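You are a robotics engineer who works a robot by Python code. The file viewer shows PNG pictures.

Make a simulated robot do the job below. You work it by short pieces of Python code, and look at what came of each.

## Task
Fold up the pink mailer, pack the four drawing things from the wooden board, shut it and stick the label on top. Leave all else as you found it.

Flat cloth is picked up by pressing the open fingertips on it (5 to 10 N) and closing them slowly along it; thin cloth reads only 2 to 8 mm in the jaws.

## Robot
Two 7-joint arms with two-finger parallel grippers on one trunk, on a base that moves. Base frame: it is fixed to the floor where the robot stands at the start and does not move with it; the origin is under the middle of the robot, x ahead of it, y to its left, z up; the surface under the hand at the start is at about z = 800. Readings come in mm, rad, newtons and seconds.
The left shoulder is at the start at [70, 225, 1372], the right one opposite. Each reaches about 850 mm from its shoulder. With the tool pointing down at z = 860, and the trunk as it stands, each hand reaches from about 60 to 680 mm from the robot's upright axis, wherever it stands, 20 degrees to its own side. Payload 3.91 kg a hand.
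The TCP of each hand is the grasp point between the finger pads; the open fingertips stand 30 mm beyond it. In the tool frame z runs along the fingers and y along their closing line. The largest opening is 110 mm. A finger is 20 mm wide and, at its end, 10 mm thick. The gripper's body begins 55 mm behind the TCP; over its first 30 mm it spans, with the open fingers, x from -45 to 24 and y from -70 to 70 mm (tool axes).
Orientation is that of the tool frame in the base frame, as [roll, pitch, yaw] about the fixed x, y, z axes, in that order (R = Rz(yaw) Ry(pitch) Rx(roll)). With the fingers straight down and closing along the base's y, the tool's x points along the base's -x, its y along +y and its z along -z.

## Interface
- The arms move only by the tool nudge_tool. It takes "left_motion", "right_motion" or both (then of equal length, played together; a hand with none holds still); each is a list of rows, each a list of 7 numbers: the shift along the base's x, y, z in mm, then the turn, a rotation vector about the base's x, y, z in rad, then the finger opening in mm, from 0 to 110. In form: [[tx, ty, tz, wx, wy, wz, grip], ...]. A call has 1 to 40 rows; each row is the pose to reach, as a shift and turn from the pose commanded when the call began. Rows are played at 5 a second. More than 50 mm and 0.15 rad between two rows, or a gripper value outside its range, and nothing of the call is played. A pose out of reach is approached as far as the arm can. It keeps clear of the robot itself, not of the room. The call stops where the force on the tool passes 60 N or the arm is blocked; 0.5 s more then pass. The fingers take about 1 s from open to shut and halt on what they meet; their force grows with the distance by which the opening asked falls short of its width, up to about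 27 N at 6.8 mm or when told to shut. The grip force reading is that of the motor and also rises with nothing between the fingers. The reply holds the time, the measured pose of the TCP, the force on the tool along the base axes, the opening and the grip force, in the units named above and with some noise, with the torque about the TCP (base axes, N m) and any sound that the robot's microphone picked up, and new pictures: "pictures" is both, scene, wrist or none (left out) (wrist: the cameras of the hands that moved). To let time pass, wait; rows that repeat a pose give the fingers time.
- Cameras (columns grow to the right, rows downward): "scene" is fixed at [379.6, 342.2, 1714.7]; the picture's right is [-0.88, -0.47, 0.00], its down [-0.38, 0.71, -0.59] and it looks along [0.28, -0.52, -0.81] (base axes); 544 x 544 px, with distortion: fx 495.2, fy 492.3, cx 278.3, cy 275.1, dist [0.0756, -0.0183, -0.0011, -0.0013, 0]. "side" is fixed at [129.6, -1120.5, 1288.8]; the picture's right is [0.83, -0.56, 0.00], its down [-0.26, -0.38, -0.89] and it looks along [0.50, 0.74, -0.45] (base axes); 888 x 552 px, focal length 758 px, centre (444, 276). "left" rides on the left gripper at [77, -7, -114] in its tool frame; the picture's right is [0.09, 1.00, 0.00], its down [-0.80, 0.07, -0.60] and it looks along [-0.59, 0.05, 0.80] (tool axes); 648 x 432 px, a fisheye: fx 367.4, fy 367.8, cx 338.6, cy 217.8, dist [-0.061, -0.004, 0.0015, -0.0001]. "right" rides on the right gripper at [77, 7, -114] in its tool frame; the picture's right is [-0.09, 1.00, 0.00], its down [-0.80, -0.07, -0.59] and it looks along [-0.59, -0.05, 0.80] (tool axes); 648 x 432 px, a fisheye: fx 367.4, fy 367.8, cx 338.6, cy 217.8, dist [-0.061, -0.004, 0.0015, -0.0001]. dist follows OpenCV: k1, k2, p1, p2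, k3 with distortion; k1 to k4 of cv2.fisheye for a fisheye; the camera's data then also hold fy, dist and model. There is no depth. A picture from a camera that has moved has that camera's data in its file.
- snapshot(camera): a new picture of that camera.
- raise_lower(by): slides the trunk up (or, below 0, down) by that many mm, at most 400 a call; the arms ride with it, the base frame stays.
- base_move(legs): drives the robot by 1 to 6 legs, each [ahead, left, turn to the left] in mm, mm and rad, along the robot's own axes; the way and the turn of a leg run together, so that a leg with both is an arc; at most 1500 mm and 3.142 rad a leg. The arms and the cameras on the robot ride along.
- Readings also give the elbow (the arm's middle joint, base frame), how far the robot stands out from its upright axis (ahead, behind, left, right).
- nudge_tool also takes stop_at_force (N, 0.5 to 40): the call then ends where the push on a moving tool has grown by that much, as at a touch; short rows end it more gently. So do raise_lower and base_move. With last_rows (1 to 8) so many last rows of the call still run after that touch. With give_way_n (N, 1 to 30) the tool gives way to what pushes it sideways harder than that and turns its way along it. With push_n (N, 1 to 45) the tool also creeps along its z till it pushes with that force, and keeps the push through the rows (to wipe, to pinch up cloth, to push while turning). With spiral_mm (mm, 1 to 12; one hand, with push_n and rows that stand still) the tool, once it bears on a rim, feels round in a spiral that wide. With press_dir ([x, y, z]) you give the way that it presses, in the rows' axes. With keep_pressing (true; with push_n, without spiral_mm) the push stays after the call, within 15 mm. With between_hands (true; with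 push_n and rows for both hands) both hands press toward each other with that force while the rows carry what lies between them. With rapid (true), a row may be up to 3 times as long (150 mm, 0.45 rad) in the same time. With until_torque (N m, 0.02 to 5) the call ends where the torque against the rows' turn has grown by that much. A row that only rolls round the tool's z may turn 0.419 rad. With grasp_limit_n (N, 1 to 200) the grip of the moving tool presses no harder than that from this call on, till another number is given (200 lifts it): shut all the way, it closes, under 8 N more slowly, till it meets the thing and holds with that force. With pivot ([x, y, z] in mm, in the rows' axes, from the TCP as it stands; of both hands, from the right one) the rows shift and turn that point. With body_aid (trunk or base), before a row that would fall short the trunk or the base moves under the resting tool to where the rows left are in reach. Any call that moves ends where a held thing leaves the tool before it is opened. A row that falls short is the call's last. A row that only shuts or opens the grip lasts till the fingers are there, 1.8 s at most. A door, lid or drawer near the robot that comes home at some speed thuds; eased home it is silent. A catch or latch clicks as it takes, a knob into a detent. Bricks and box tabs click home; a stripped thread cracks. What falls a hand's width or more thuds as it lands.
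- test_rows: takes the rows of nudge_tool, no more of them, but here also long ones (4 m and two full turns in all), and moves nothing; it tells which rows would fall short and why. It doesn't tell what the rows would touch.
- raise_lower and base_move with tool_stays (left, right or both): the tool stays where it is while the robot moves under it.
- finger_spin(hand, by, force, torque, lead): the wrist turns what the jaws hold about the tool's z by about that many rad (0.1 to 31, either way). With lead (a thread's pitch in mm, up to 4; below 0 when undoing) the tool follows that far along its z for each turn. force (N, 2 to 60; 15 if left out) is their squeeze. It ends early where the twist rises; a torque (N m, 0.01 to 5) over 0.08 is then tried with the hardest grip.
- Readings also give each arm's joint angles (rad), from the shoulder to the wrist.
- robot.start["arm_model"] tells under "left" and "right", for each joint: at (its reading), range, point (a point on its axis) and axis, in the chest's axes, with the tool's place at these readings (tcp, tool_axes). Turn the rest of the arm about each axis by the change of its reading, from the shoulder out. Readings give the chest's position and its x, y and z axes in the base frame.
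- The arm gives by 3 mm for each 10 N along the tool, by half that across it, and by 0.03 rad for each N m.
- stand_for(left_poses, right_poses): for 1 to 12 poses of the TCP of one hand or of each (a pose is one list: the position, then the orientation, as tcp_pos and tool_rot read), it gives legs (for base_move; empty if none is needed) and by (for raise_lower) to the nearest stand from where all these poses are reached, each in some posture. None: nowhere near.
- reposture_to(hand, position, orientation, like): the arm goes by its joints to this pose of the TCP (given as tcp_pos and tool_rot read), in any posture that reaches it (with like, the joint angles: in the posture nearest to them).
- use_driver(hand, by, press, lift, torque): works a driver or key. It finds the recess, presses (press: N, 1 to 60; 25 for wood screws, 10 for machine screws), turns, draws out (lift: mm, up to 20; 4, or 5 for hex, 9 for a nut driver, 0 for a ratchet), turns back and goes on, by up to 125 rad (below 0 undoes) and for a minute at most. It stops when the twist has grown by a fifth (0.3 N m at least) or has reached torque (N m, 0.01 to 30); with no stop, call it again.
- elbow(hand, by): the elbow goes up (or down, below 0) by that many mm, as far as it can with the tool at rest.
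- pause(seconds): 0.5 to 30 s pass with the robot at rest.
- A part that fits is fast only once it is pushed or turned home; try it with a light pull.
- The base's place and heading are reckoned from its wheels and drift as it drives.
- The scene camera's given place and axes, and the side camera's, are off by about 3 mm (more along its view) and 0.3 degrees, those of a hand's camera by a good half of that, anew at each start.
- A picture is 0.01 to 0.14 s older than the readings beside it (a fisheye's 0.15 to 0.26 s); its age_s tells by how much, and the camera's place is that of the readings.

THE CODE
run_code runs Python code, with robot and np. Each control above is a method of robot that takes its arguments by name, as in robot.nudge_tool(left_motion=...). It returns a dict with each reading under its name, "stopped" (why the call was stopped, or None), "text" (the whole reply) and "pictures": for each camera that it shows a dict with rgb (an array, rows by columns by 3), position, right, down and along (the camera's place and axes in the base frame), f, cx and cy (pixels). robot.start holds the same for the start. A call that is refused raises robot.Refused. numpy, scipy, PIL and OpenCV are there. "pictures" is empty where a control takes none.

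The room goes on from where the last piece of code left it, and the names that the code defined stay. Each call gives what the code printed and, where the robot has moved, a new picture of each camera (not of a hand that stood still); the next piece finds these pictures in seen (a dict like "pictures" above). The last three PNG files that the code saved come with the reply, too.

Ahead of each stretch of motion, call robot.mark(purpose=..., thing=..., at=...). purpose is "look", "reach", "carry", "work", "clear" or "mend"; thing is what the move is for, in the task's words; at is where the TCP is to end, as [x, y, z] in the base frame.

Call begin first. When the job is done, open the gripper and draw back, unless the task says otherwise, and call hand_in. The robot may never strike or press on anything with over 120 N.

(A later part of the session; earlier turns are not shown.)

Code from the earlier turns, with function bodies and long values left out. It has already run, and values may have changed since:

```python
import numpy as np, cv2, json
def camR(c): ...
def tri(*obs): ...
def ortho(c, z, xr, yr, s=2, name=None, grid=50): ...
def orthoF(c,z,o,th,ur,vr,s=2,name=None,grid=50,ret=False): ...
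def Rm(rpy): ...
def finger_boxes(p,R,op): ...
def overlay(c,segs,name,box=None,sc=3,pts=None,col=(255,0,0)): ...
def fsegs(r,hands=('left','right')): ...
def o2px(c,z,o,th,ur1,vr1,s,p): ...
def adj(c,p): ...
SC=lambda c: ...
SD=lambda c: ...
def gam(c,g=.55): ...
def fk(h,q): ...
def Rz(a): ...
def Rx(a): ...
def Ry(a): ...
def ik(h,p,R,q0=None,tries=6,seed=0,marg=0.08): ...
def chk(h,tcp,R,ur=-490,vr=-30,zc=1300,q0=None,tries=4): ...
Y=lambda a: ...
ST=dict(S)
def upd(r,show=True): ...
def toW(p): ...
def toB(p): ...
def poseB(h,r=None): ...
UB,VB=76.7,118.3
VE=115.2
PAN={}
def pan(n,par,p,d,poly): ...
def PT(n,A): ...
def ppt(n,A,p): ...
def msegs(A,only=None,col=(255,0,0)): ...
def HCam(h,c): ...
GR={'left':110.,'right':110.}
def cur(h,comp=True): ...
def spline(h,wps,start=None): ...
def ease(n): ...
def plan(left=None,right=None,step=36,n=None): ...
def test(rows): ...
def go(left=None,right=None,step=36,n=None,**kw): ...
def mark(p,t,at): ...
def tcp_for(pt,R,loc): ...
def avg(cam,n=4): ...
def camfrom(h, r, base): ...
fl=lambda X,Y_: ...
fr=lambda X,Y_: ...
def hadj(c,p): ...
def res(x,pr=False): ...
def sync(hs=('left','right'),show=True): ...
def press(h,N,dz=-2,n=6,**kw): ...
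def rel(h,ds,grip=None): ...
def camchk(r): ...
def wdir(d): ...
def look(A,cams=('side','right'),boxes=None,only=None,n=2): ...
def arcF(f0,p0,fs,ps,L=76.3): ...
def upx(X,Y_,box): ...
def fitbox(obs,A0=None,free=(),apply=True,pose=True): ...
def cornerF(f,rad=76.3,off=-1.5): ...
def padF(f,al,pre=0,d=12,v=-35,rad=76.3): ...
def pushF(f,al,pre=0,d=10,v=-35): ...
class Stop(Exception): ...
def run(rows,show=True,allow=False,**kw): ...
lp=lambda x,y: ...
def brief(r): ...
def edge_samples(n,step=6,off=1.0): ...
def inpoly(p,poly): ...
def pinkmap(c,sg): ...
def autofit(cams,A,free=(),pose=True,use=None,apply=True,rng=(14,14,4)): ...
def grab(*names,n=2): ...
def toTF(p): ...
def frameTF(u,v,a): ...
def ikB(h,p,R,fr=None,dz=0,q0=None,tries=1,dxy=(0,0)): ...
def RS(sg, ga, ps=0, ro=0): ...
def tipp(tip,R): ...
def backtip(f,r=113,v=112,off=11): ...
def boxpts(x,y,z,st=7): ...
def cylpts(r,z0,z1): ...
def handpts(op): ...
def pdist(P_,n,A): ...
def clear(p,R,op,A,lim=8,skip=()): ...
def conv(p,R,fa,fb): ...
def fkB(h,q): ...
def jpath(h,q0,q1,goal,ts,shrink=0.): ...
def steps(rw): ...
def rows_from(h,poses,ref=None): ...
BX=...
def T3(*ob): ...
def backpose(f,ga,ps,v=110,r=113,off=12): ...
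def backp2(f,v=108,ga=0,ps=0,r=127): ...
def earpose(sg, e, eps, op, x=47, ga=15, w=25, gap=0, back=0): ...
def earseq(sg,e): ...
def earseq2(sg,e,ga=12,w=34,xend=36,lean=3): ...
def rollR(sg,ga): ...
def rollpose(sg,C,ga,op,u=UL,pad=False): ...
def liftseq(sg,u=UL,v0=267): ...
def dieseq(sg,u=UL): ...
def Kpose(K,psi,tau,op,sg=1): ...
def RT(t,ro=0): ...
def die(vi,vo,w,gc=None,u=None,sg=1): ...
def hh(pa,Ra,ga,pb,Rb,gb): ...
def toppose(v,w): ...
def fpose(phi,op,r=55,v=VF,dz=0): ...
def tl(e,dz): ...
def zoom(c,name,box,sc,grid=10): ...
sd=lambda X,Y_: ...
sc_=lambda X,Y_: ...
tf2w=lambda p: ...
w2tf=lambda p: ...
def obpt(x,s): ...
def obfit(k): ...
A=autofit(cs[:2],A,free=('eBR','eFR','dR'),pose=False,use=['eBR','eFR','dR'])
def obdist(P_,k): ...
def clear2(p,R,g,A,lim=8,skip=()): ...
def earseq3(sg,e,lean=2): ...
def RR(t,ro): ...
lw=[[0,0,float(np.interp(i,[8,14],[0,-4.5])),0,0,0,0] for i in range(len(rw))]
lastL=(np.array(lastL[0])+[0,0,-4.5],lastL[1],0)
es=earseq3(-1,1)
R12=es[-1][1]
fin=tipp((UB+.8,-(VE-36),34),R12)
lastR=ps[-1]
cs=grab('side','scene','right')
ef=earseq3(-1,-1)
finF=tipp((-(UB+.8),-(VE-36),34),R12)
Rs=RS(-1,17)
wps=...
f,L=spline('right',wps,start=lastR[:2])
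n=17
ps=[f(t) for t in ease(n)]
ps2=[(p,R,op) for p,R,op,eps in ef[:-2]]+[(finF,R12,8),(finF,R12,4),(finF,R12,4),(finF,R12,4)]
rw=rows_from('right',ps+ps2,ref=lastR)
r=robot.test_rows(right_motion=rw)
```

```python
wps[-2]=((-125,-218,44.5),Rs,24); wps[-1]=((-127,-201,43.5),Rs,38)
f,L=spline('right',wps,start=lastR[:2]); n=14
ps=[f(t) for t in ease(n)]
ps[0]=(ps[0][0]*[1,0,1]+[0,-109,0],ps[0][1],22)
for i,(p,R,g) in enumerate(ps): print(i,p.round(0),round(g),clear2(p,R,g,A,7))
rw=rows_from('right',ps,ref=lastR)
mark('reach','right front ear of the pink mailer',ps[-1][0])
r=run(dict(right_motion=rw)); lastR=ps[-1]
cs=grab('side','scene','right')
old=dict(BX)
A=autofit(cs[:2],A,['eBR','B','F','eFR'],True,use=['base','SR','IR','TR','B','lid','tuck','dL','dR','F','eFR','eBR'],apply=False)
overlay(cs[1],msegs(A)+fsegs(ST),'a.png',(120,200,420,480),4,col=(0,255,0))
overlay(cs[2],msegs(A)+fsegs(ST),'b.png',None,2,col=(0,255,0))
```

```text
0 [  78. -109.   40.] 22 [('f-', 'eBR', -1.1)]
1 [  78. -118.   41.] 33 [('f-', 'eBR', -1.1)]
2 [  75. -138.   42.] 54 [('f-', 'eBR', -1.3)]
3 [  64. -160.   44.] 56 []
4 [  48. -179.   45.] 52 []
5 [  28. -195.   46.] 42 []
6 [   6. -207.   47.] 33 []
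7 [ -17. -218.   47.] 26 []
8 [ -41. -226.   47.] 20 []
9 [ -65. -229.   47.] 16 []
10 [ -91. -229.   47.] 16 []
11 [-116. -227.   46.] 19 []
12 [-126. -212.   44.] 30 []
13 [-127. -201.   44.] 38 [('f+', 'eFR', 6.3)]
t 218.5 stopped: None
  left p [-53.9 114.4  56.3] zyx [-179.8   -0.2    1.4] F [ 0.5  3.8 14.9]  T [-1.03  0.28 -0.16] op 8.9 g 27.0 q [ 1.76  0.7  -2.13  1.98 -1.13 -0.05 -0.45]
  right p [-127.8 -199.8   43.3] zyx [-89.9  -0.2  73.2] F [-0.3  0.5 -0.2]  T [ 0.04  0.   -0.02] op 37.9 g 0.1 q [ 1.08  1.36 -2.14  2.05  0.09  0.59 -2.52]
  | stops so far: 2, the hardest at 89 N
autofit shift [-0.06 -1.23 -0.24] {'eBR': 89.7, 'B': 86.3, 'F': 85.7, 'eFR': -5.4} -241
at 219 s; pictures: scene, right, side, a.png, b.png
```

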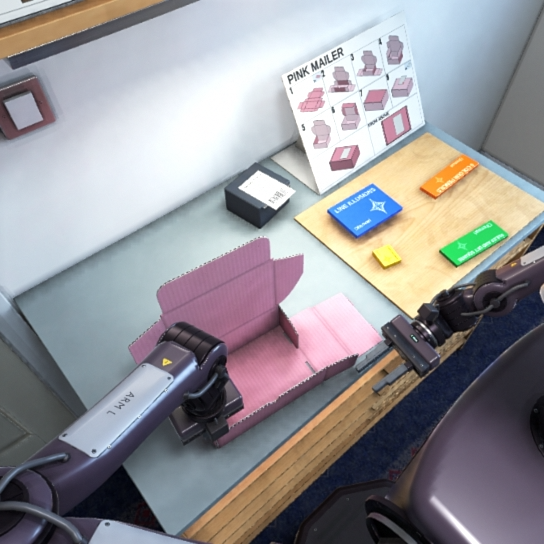

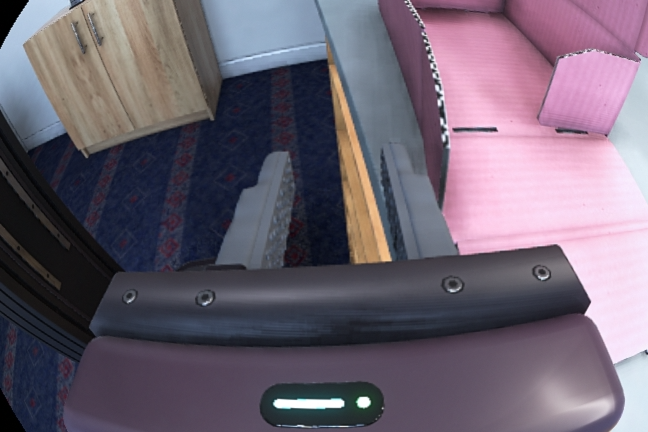

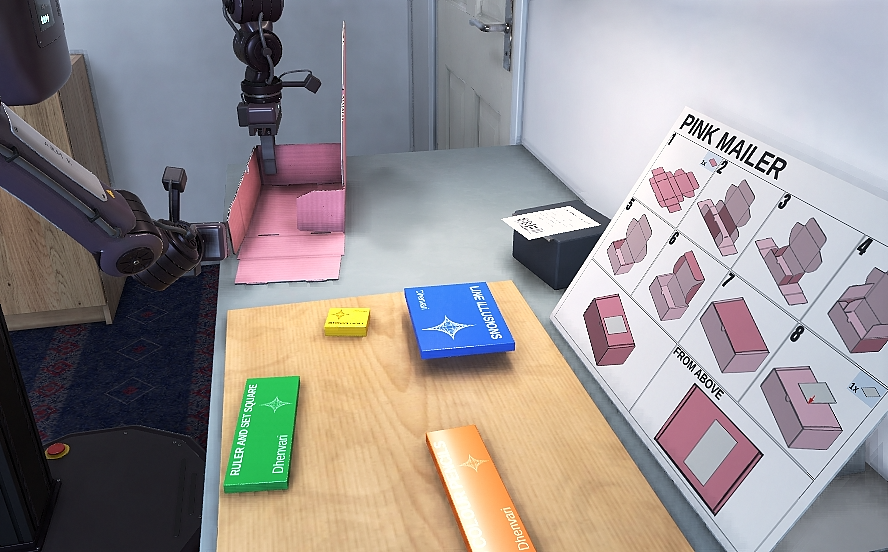

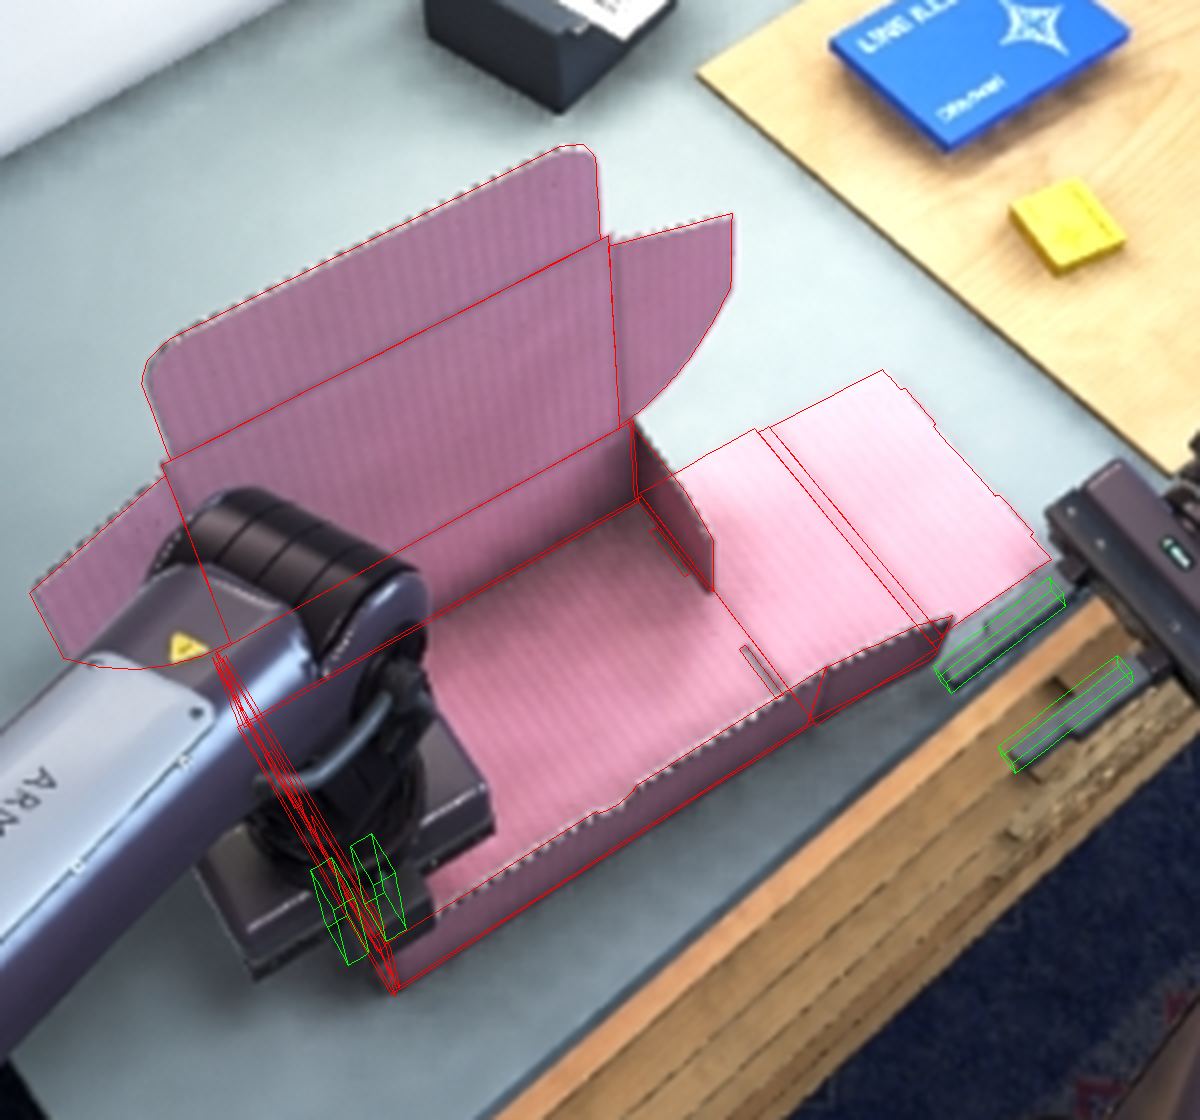

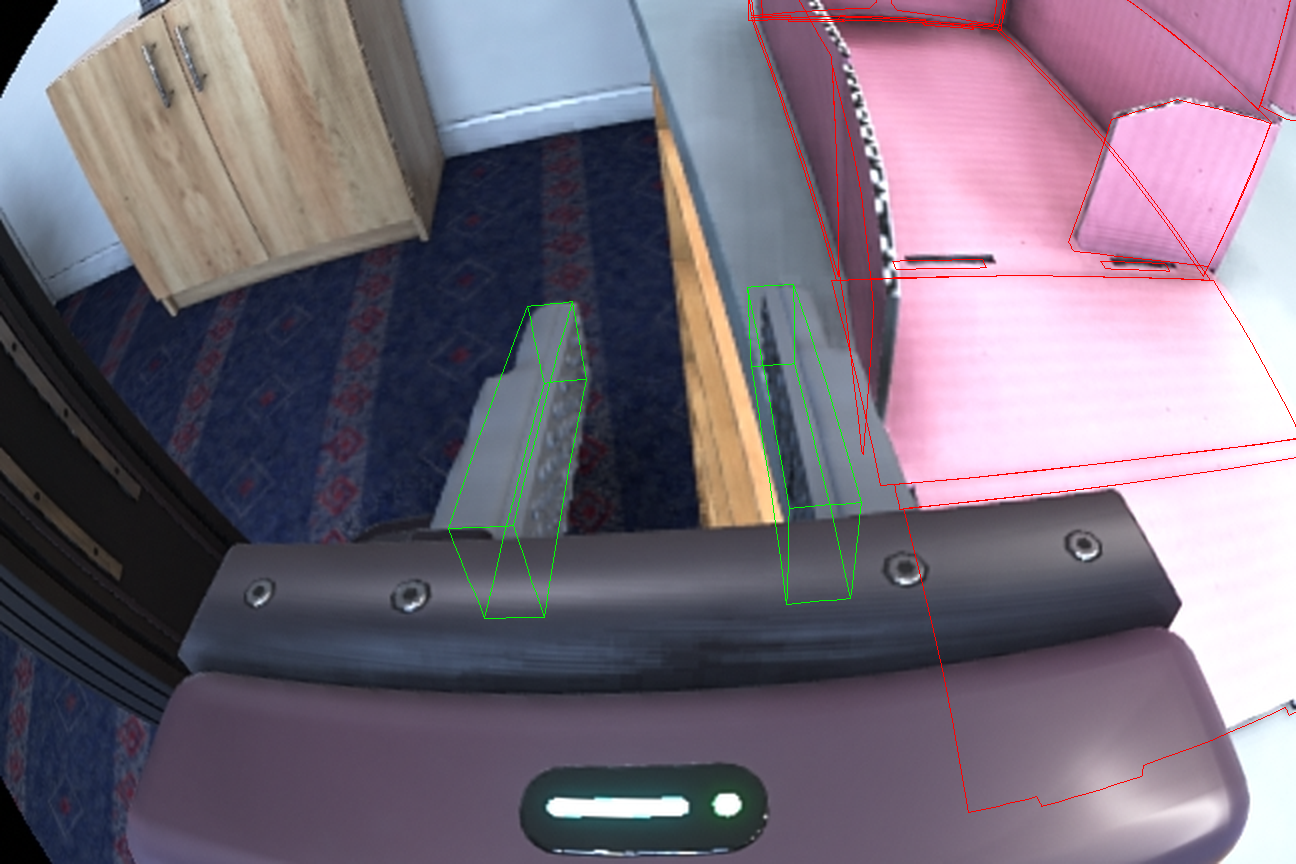

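```python
finF=tipp((-(UB+1.5),-(VE-36),34),R12)
ps2=[(p,R,op) for p,R,op,eps in ef[:-2]]+[(finF,R12,8),(finF,R12,4),(finF,R12,4),(finF,R12,4)]
rw=rows_from('right',ps2,ref=lastR)
mark('work','right front ear of the pink mailer',finF)
r=run(dict(right_motion=rw),grasp_limit_n=10); lastR=ps2[-1]
cs=grab('side','scene','right')
A['eFR']=177
A=autofit(cs[:2],A,['eBR','B','F'],True,use=['base','SR','IR','TR','B','lid','tuck','dL','dR','F','eBR'],apply=False)
overlay(cs[1],msegs(A)+fsegs(ST),'a.png',(120,200,420,480),4,col=(0,255,0))
overlay(cs[2],msegs(A)+fsegs(ST),'b.png',None,2,col=(0,255,0))
print(PAN['eBR'][3], PAN['eFR'][3])
```

```text
t 224.9 stopped: None
  left p [-54.1 114.   56.3] zyx [-179.9    0.     1.4] F [ 0.2  1.3 14.5] Fm [-0.35  1.79 13.99] T [-0.94  0.05 -0.25] op 8.9 g 27.4 q [ 1.76  0.7  -2.13  1.99 -1.14 -0.04 -0.45]
  right p [ -78.1 -108.5   39.8] zyx [-89.4  -0.7  77.9] F [2.  0.6 0.2] Fm [2.78 0.4  0.03] T [ 0.17 -0.36 -0.41] op 8.1 g 17.5 q [ 1.02  1.03 -2.03  1.89  0.24  0.49 -2.36]
  | stops so far: 2, the hardest at 89 N
autofit shift [-0.35 -1.84 -0.78] {'eBR': 89.9, 'B': 86.5, 'F': 85.1} -208
[[  81.  -115.2    0. ]
 [  81.  -184.     0. ]
 [  85.  -188.     0. ]
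 [ 134.  -188.     0. ]
 [ 147.  -164.     0. ]
 [ 150.  -115.2    0. ]] [[ -81.  -115.2    0. ]
 [ -81.  -184.     0. ]
 [ -85.  -188.     0. ]
 [-134.  -188.     0. ]
 [-147.  -164.     0. ]
 [-150.5 -115.2    0. ]]
at 225 s; pictures: scene, right, side, a.png, b.png
```

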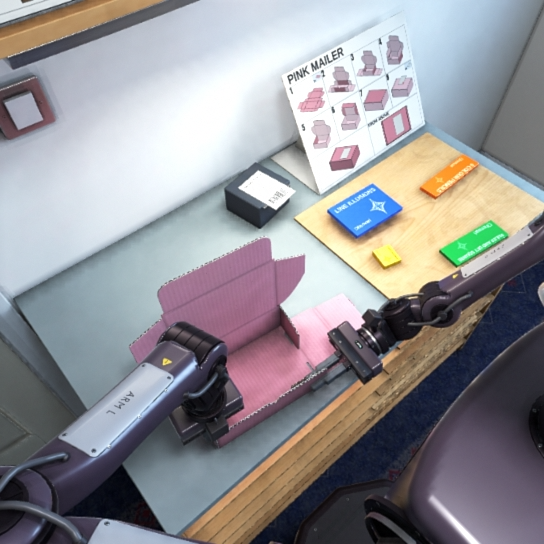

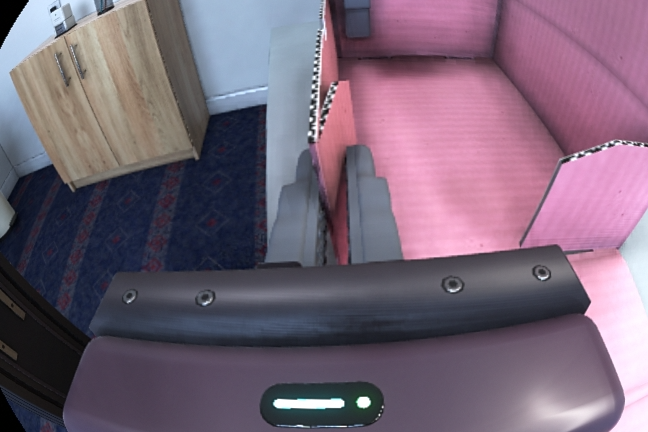

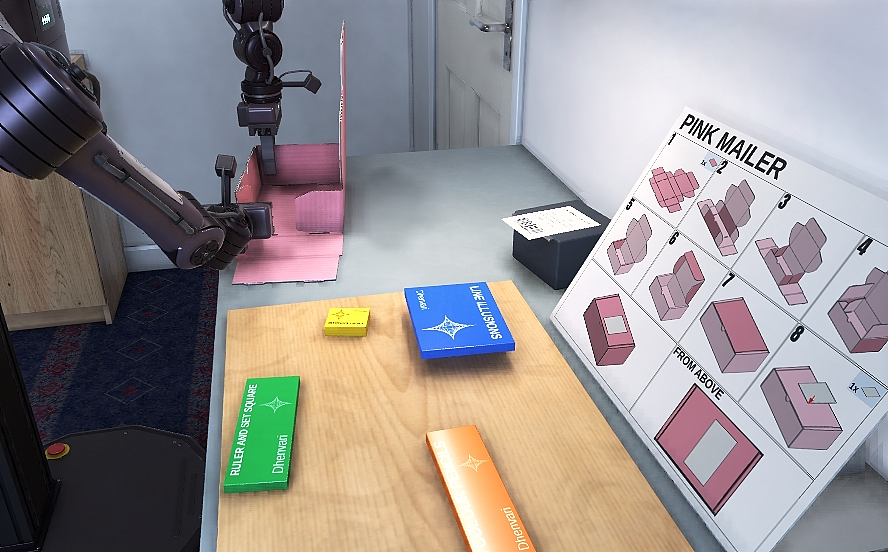

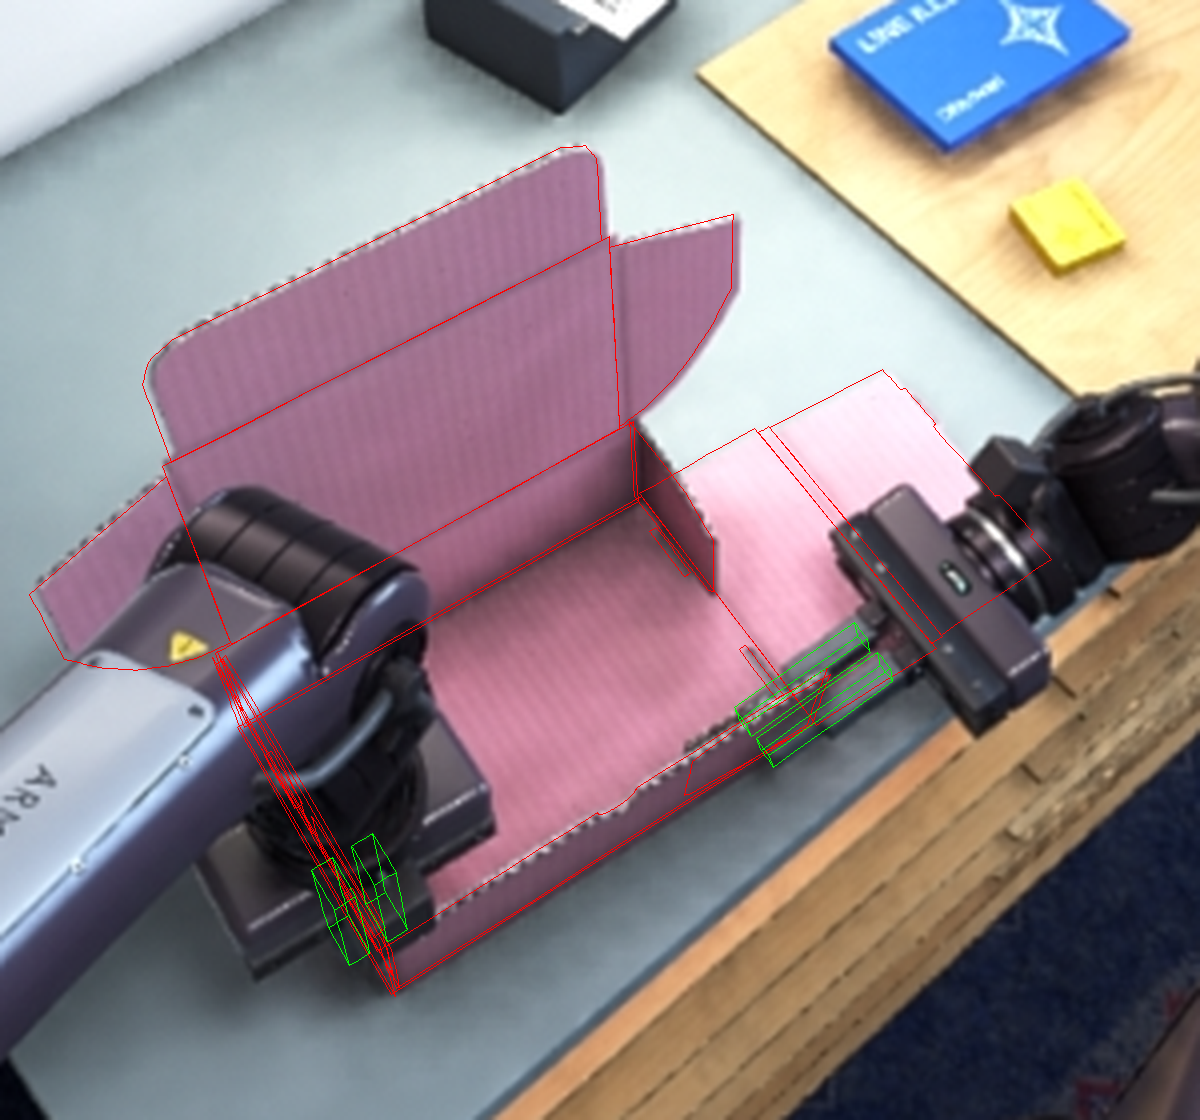

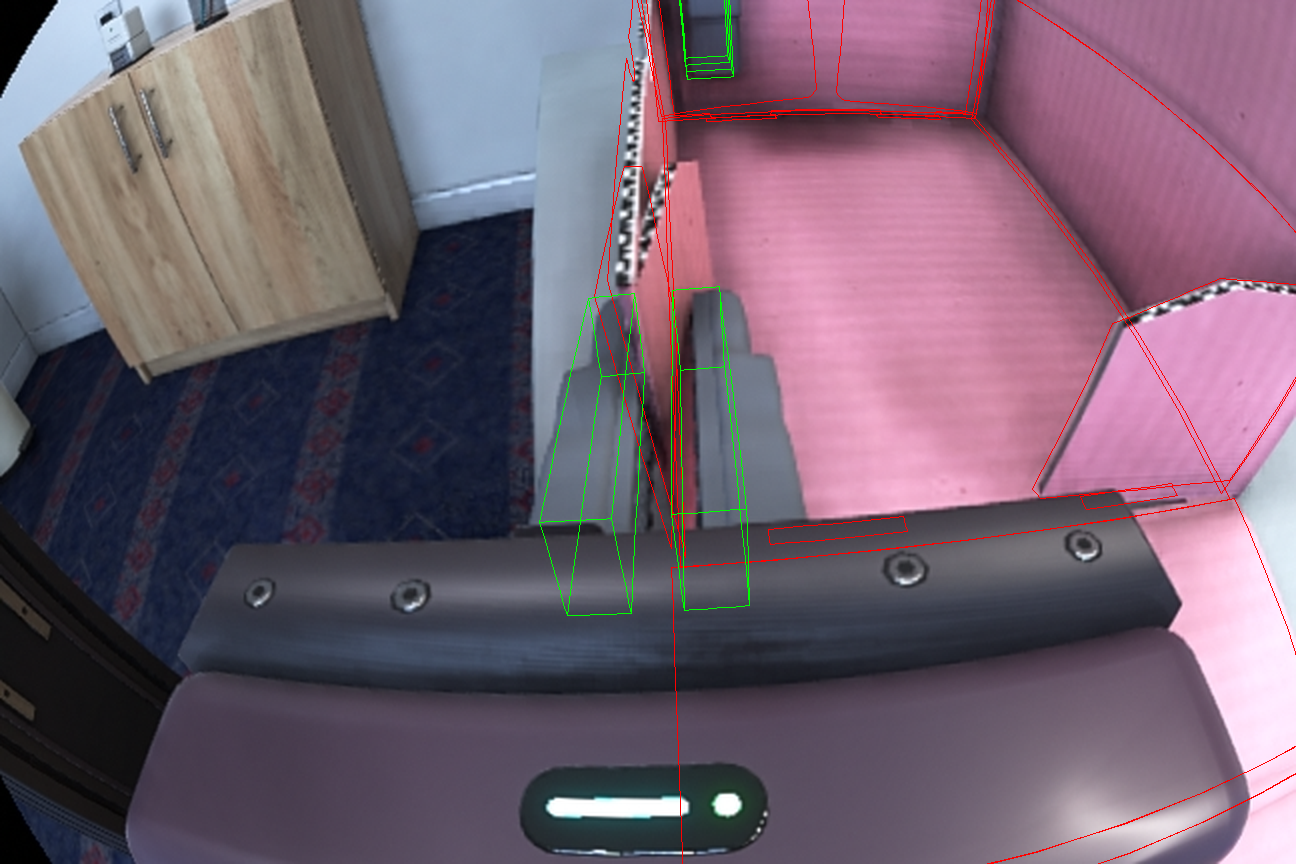

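```python
old=dict(BX)
A=autofit(cs[:2],A,['eBR','B','F'],True,use=['base','SR','IR','TR','B','lid','tuck','dL','dR','F','eBR'],apply=True)
lastL=(*conv(lastL[0],lastL[1],old,BX),0); lastR=(*conv(lastR[0],lastR[1],old,BX),4)
A['eFR']=90
R8=RS(-1,8); GR['right']=8
wps=[((-77.5,-117,41),R12,32),((-72,-141,48),R12,56),((-52,-157,66),RS(-1,11),66),((-20,-152,88),RS(-1,9),70),((-2,-136,92),R8,70),((0,-128,89),R8,70)]
f,L=spline('right',wps,start=lastR[:2]); n=12
ps=[f(t) for t in ease(n)]; ps[0]=(np.array(lastR[0])+[0,-.5,0],ps[0][1],22)
for i,(p,R,g) in enumerate(ps): print(i,p.round(0),round(g),clear2(p,R,g,A,7))
print(PAN['IL'][3],PAN['TL'][3],PAN['SL'][3])
rw=rows_from('right',ps,ref=lastR); print(steps(rw)); print(robot.test_rows(right_motion=rw)['text'])
```

```text
autofit shift [-0.36 -1.84 -0.78] {'eBR': 89.9, 'B': 86.5, 'F': 85.1} -208
0 [ -76. -108.   40.] 22 [('f+', 'eFR', -1.3), ('f-', 'F', 5.1), ('f-', 'eFR', 6.6)]
1 [ -77. -113.   41.] 24 [('f+', 'eFR', -1.3)]
2 [ -77. -120.   42.] 36 [('f+', 'eFR', -1.4)]
3 [ -74. -135.   45.] 49 [('f+', 'eFR', -1.1)]
4 [ -69. -146.   51.] 58 [('f+', 'eFR', -1.2)]
5 [ -58. -155.   61.] 63 []
6 [ -47. -157.   70.] 67 []
7 [ -34. -155.   81.] 68 []
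8 [ -21. -152.   88.] 70 []
9 [  -8. -144.   91.] 70 [('f+', 'eBR', 5.0), ('f-', 'eFR', 4.1)]
10 [  -1. -134.   92.] 70 [('f+', 'eBR', 6.8), ('f-', 'eFR', 5.8)]
11 [   0. -128.   89.] 70 [('f+', 'eBR', 5.1), ('f-', 'eFR', 4.1)]
[[-74.  200.    0. ]
 [-71.  274.5   0. ]
 [-55.  274.5   0. ]
 [-54.  277.    0. ]
 [-27.  277.    0. ]
 [-26.  274.5   0. ]
 [ 26.  274.5   0. ]
 [ 27.  277.    0. ]
 [ 54.  277.    0. ]
 [ 55.  274.5   0. ]
 [ 71.  274.5   0. ]
 [ 74.  200.    0. ]] [[-75. 193.   0.]
 [-75. 200.   0.]
 [ 75. 200.   0.]
 [ 75. 193.   0.]] [[-78.5 118.3   0. ]
 [-78.5 193.    0. ]
 [ 78.5 193.    0. ]
 [ 78.5 118.3   0. ]]
(np.float64(16.98884348359268), np.float64(0.013822717585713512))
every row is in reach
at 225 s; pictures: scene, side
```

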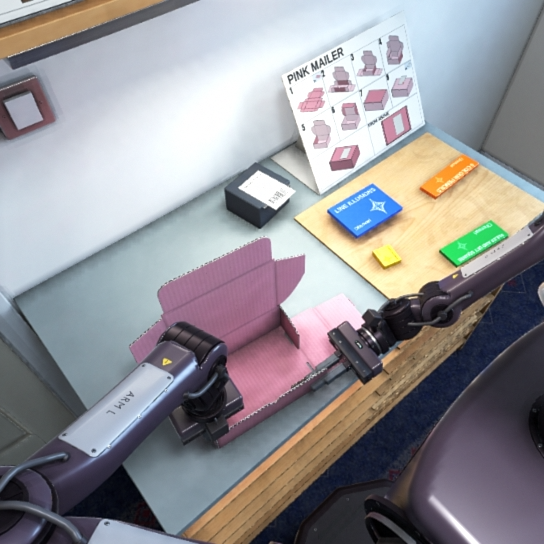

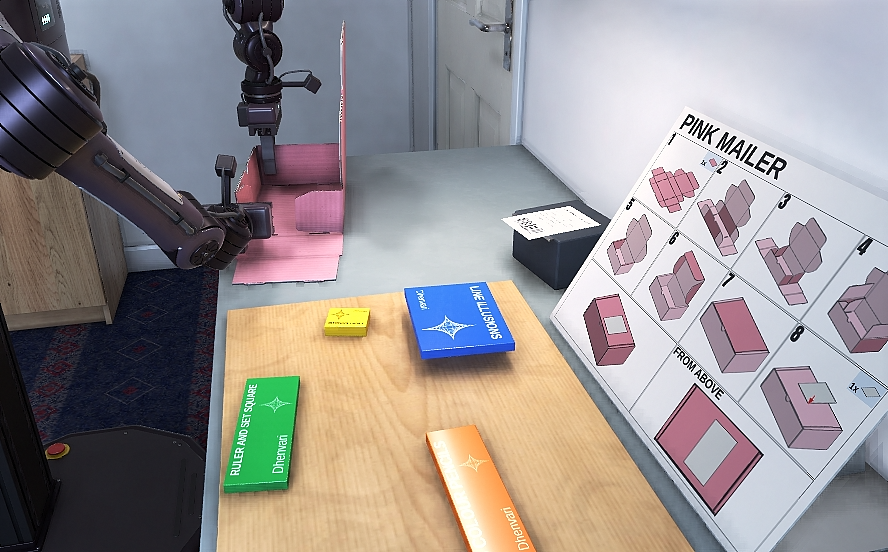

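```python
wps[3]=((-22,-153,90),RS(-1,9),70); wps[4]=((-3,-138,94),R8,70)
f,L=spline('right',wps,start=lastR[:2]); n=11
ps=[f(t) for t in ease(n)]; ps[0]=(np.array(lastR[0])+[0,-.5,0],ps[0][1],22)
rw=rows_from('right',ps,ref=lastR)
mark('reach','tops of the right ears of the pink mailer',ps[-1][0])
r=run(dict(right_motion=rw),grasp_limit_n=200); lastR=ps[-1]
cs=grab('side','scene','right')
A=autofit(cs[:2],A,['eBR','eFR','B','F'],True,use=['base','SR','IR','TR','B','lid','tuck','dL','dR','F','eBR','eFR'],apply=False)
overlay(cs[1],msegs(A)+fsegs(ST),'a.png',(120,200,420,480),4,col=(0,255,0))
overlay(cs[2],msegs(A)+fsegs(ST),'b.png',None,2,col=(0,255,0))
overlay(cs[0],msegs(A)+fsegs(ST),'c.png',(200,100,400,300),5,col=(0,255,0))
```

```text
t 227.5 stopped: None
  left p [-55.1 115.2  57.5] zyx [-179.2   -0.     1.1] F [-2.8 -0.1 15.3]  T [-0.86 -0.59 -0.12] op 8.8 g 26.8 q [ 1.76  0.7  -2.12  1.99 -1.14 -0.04 -0.45]
  right p [   0.2 -127.2   87.9] zyx [-90.    0.2  81.8] F [ 0.2 -0.2 -0.4]  T [ 0.02  0.   -0.03] op 70.2 g 0.0 q [ 1.13  1.06 -1.96  1.79  0.23  0.66 -2.17]
  | stops so far: 2, the hardest at 89 N
autofit shift [-1.41 -0.61  0.21] {'eBR': 76.6, 'eFR': 93.4, 'B': 86.2, 'F': 85.9} -214
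at 228 s; pictures: scene, right, side, a.png, b.png, c.png
```

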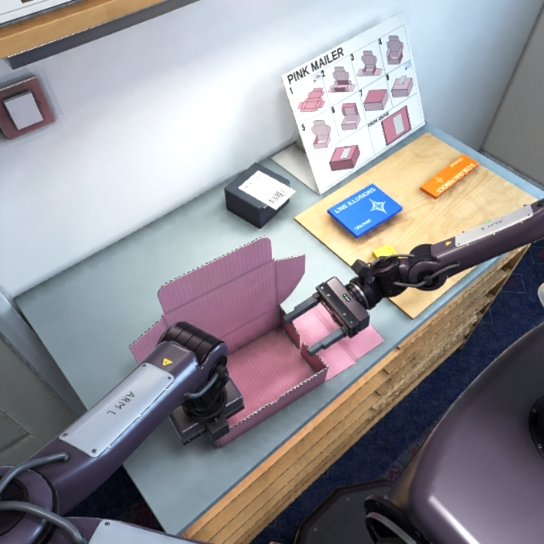

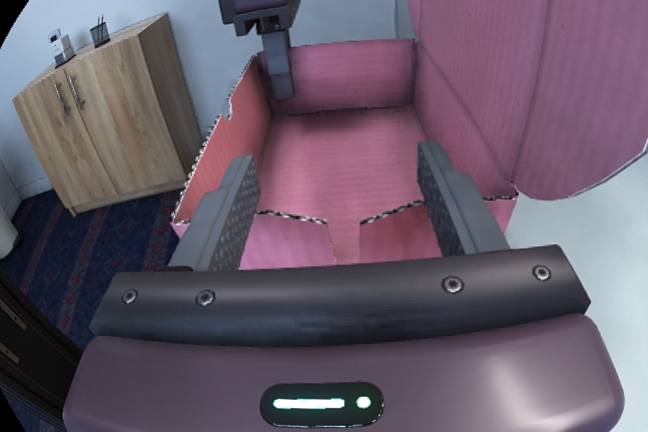

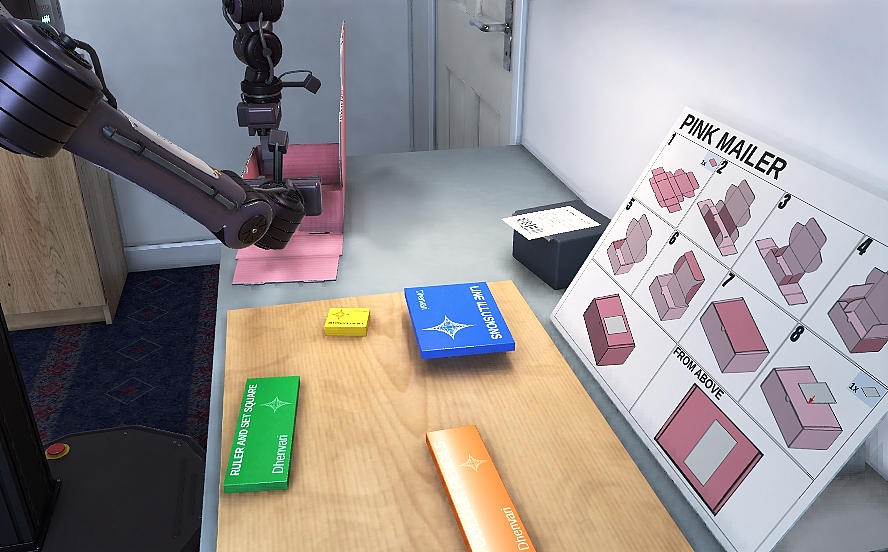

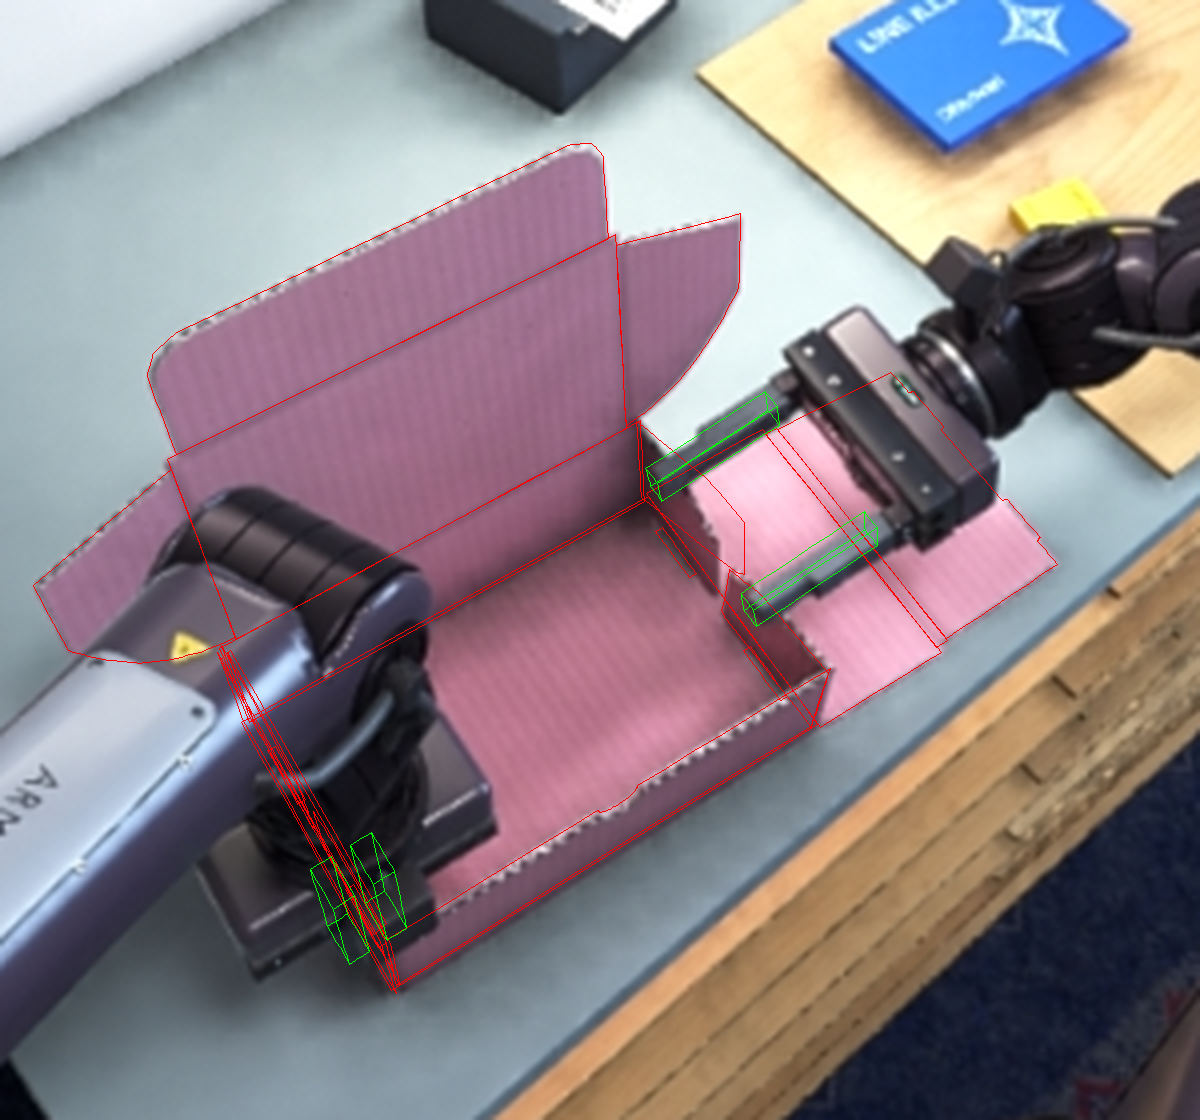

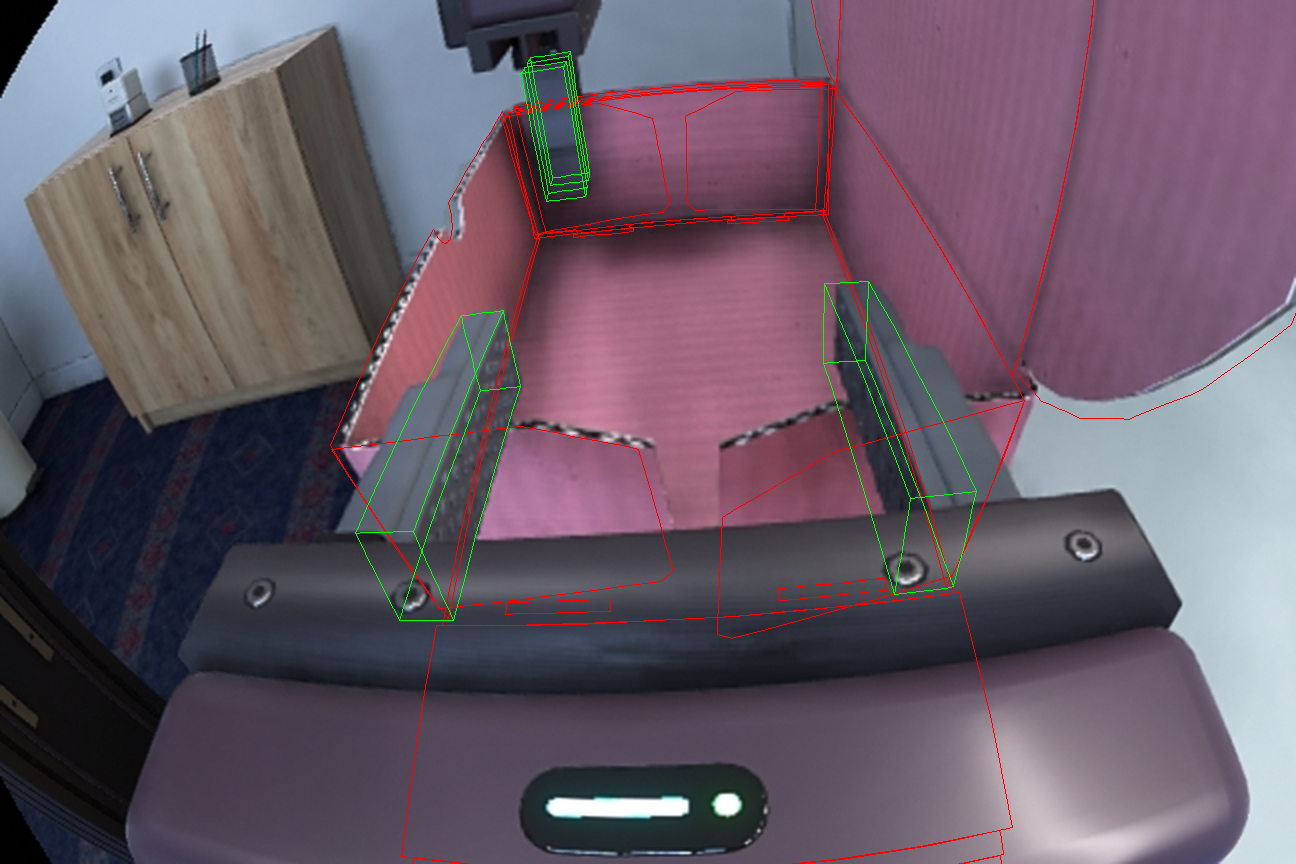

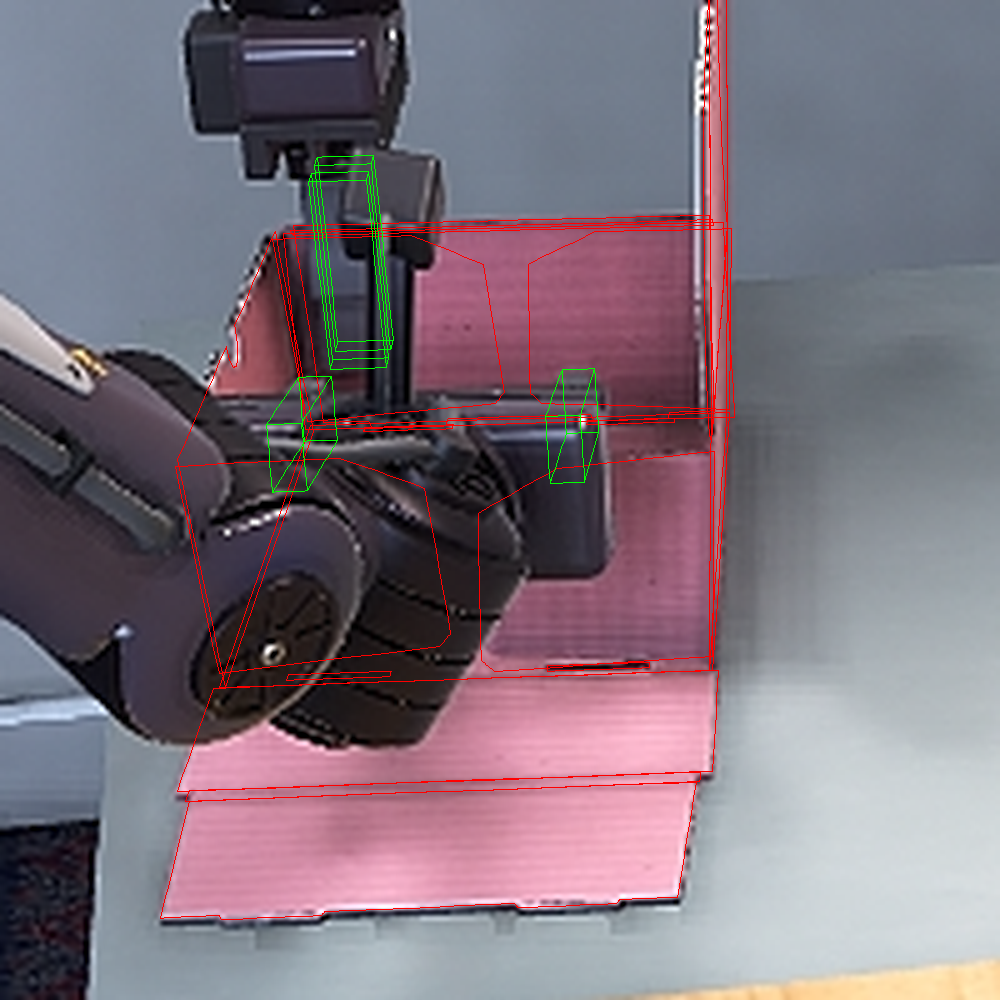

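```python
A['eBR']=91; A['eFR']=93
ws=[85,82,79,76.5,75,74,73.2,72.6,72.2,72,72]; ops=[70,70,70,70,70,66,62,59,59,59,59]
ps=[(np.array([0,-128,w]),R8,o) for w,o in zip(ws,ops)]
rw=rows_from('right',ps,ref=lastR)
lw=[[0,0,float(z),0,0,0,g] for z,g in zip([1.5,2.7]+[2.7]*9,[0]+[7.8]*10)]
mark('work','front and back wall of the pink mailer, upright by their ears',ps[-1][0])
r=run(dict(left_motion=lw,right_motion=rw)); lastR=ps[-1]; lastL=(np.array(lastL[0])+[0,0,2.7],lastL[1],7.8)
cs=grab('side','scene','right')
A=autofit(cs[:2],A,['B','F'],True,use=['base','SR','IR','TR','B','lid','tuck','dL','dR','F'],apply=False)
overlay(cs[1],msegs(A)+fsegs(ST),'a.png',(120,200,420,480),4,col=(0,255,0))
overlay(cs[2],msegs(A)+fsegs(ST),'b.png',None,2,col=(0,255,0))
overlay(cs[0],msegs(A)+fsegs(ST),'c.png',(200,10,400,300),4,col=(0,255,0))
```

```text
t 230.4 stopped: None
  left p [-55.1 115.2  57. ] zyx [-178.9   -0.2    2. ] F [1.8 0.2 8. ]  T [-0.4   0.11 -0.12] op 9.7 g 8.5 q [ 1.76  0.68 -2.13  1.98 -1.14 -0.05 -0.44]
  right p [   0.1 -125.8   79.9] zyx [-90.    0.3  83.3] F [-1.5 -1.4 21.4]  T [0.37 0.4  0.03] op 59.6 g 2.1 q [ 1.09  1.03 -1.95  1.75  0.26  0.69 -2.17]
  | stops so far: 2, the hardest at 89 N
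autofit shift [-0.85 -0.74  0.1 ] {'B': 90.4, 'F': 89.7} -203
at 230 s; pictures: scene, right, side, a.png, b.png, c.png
```

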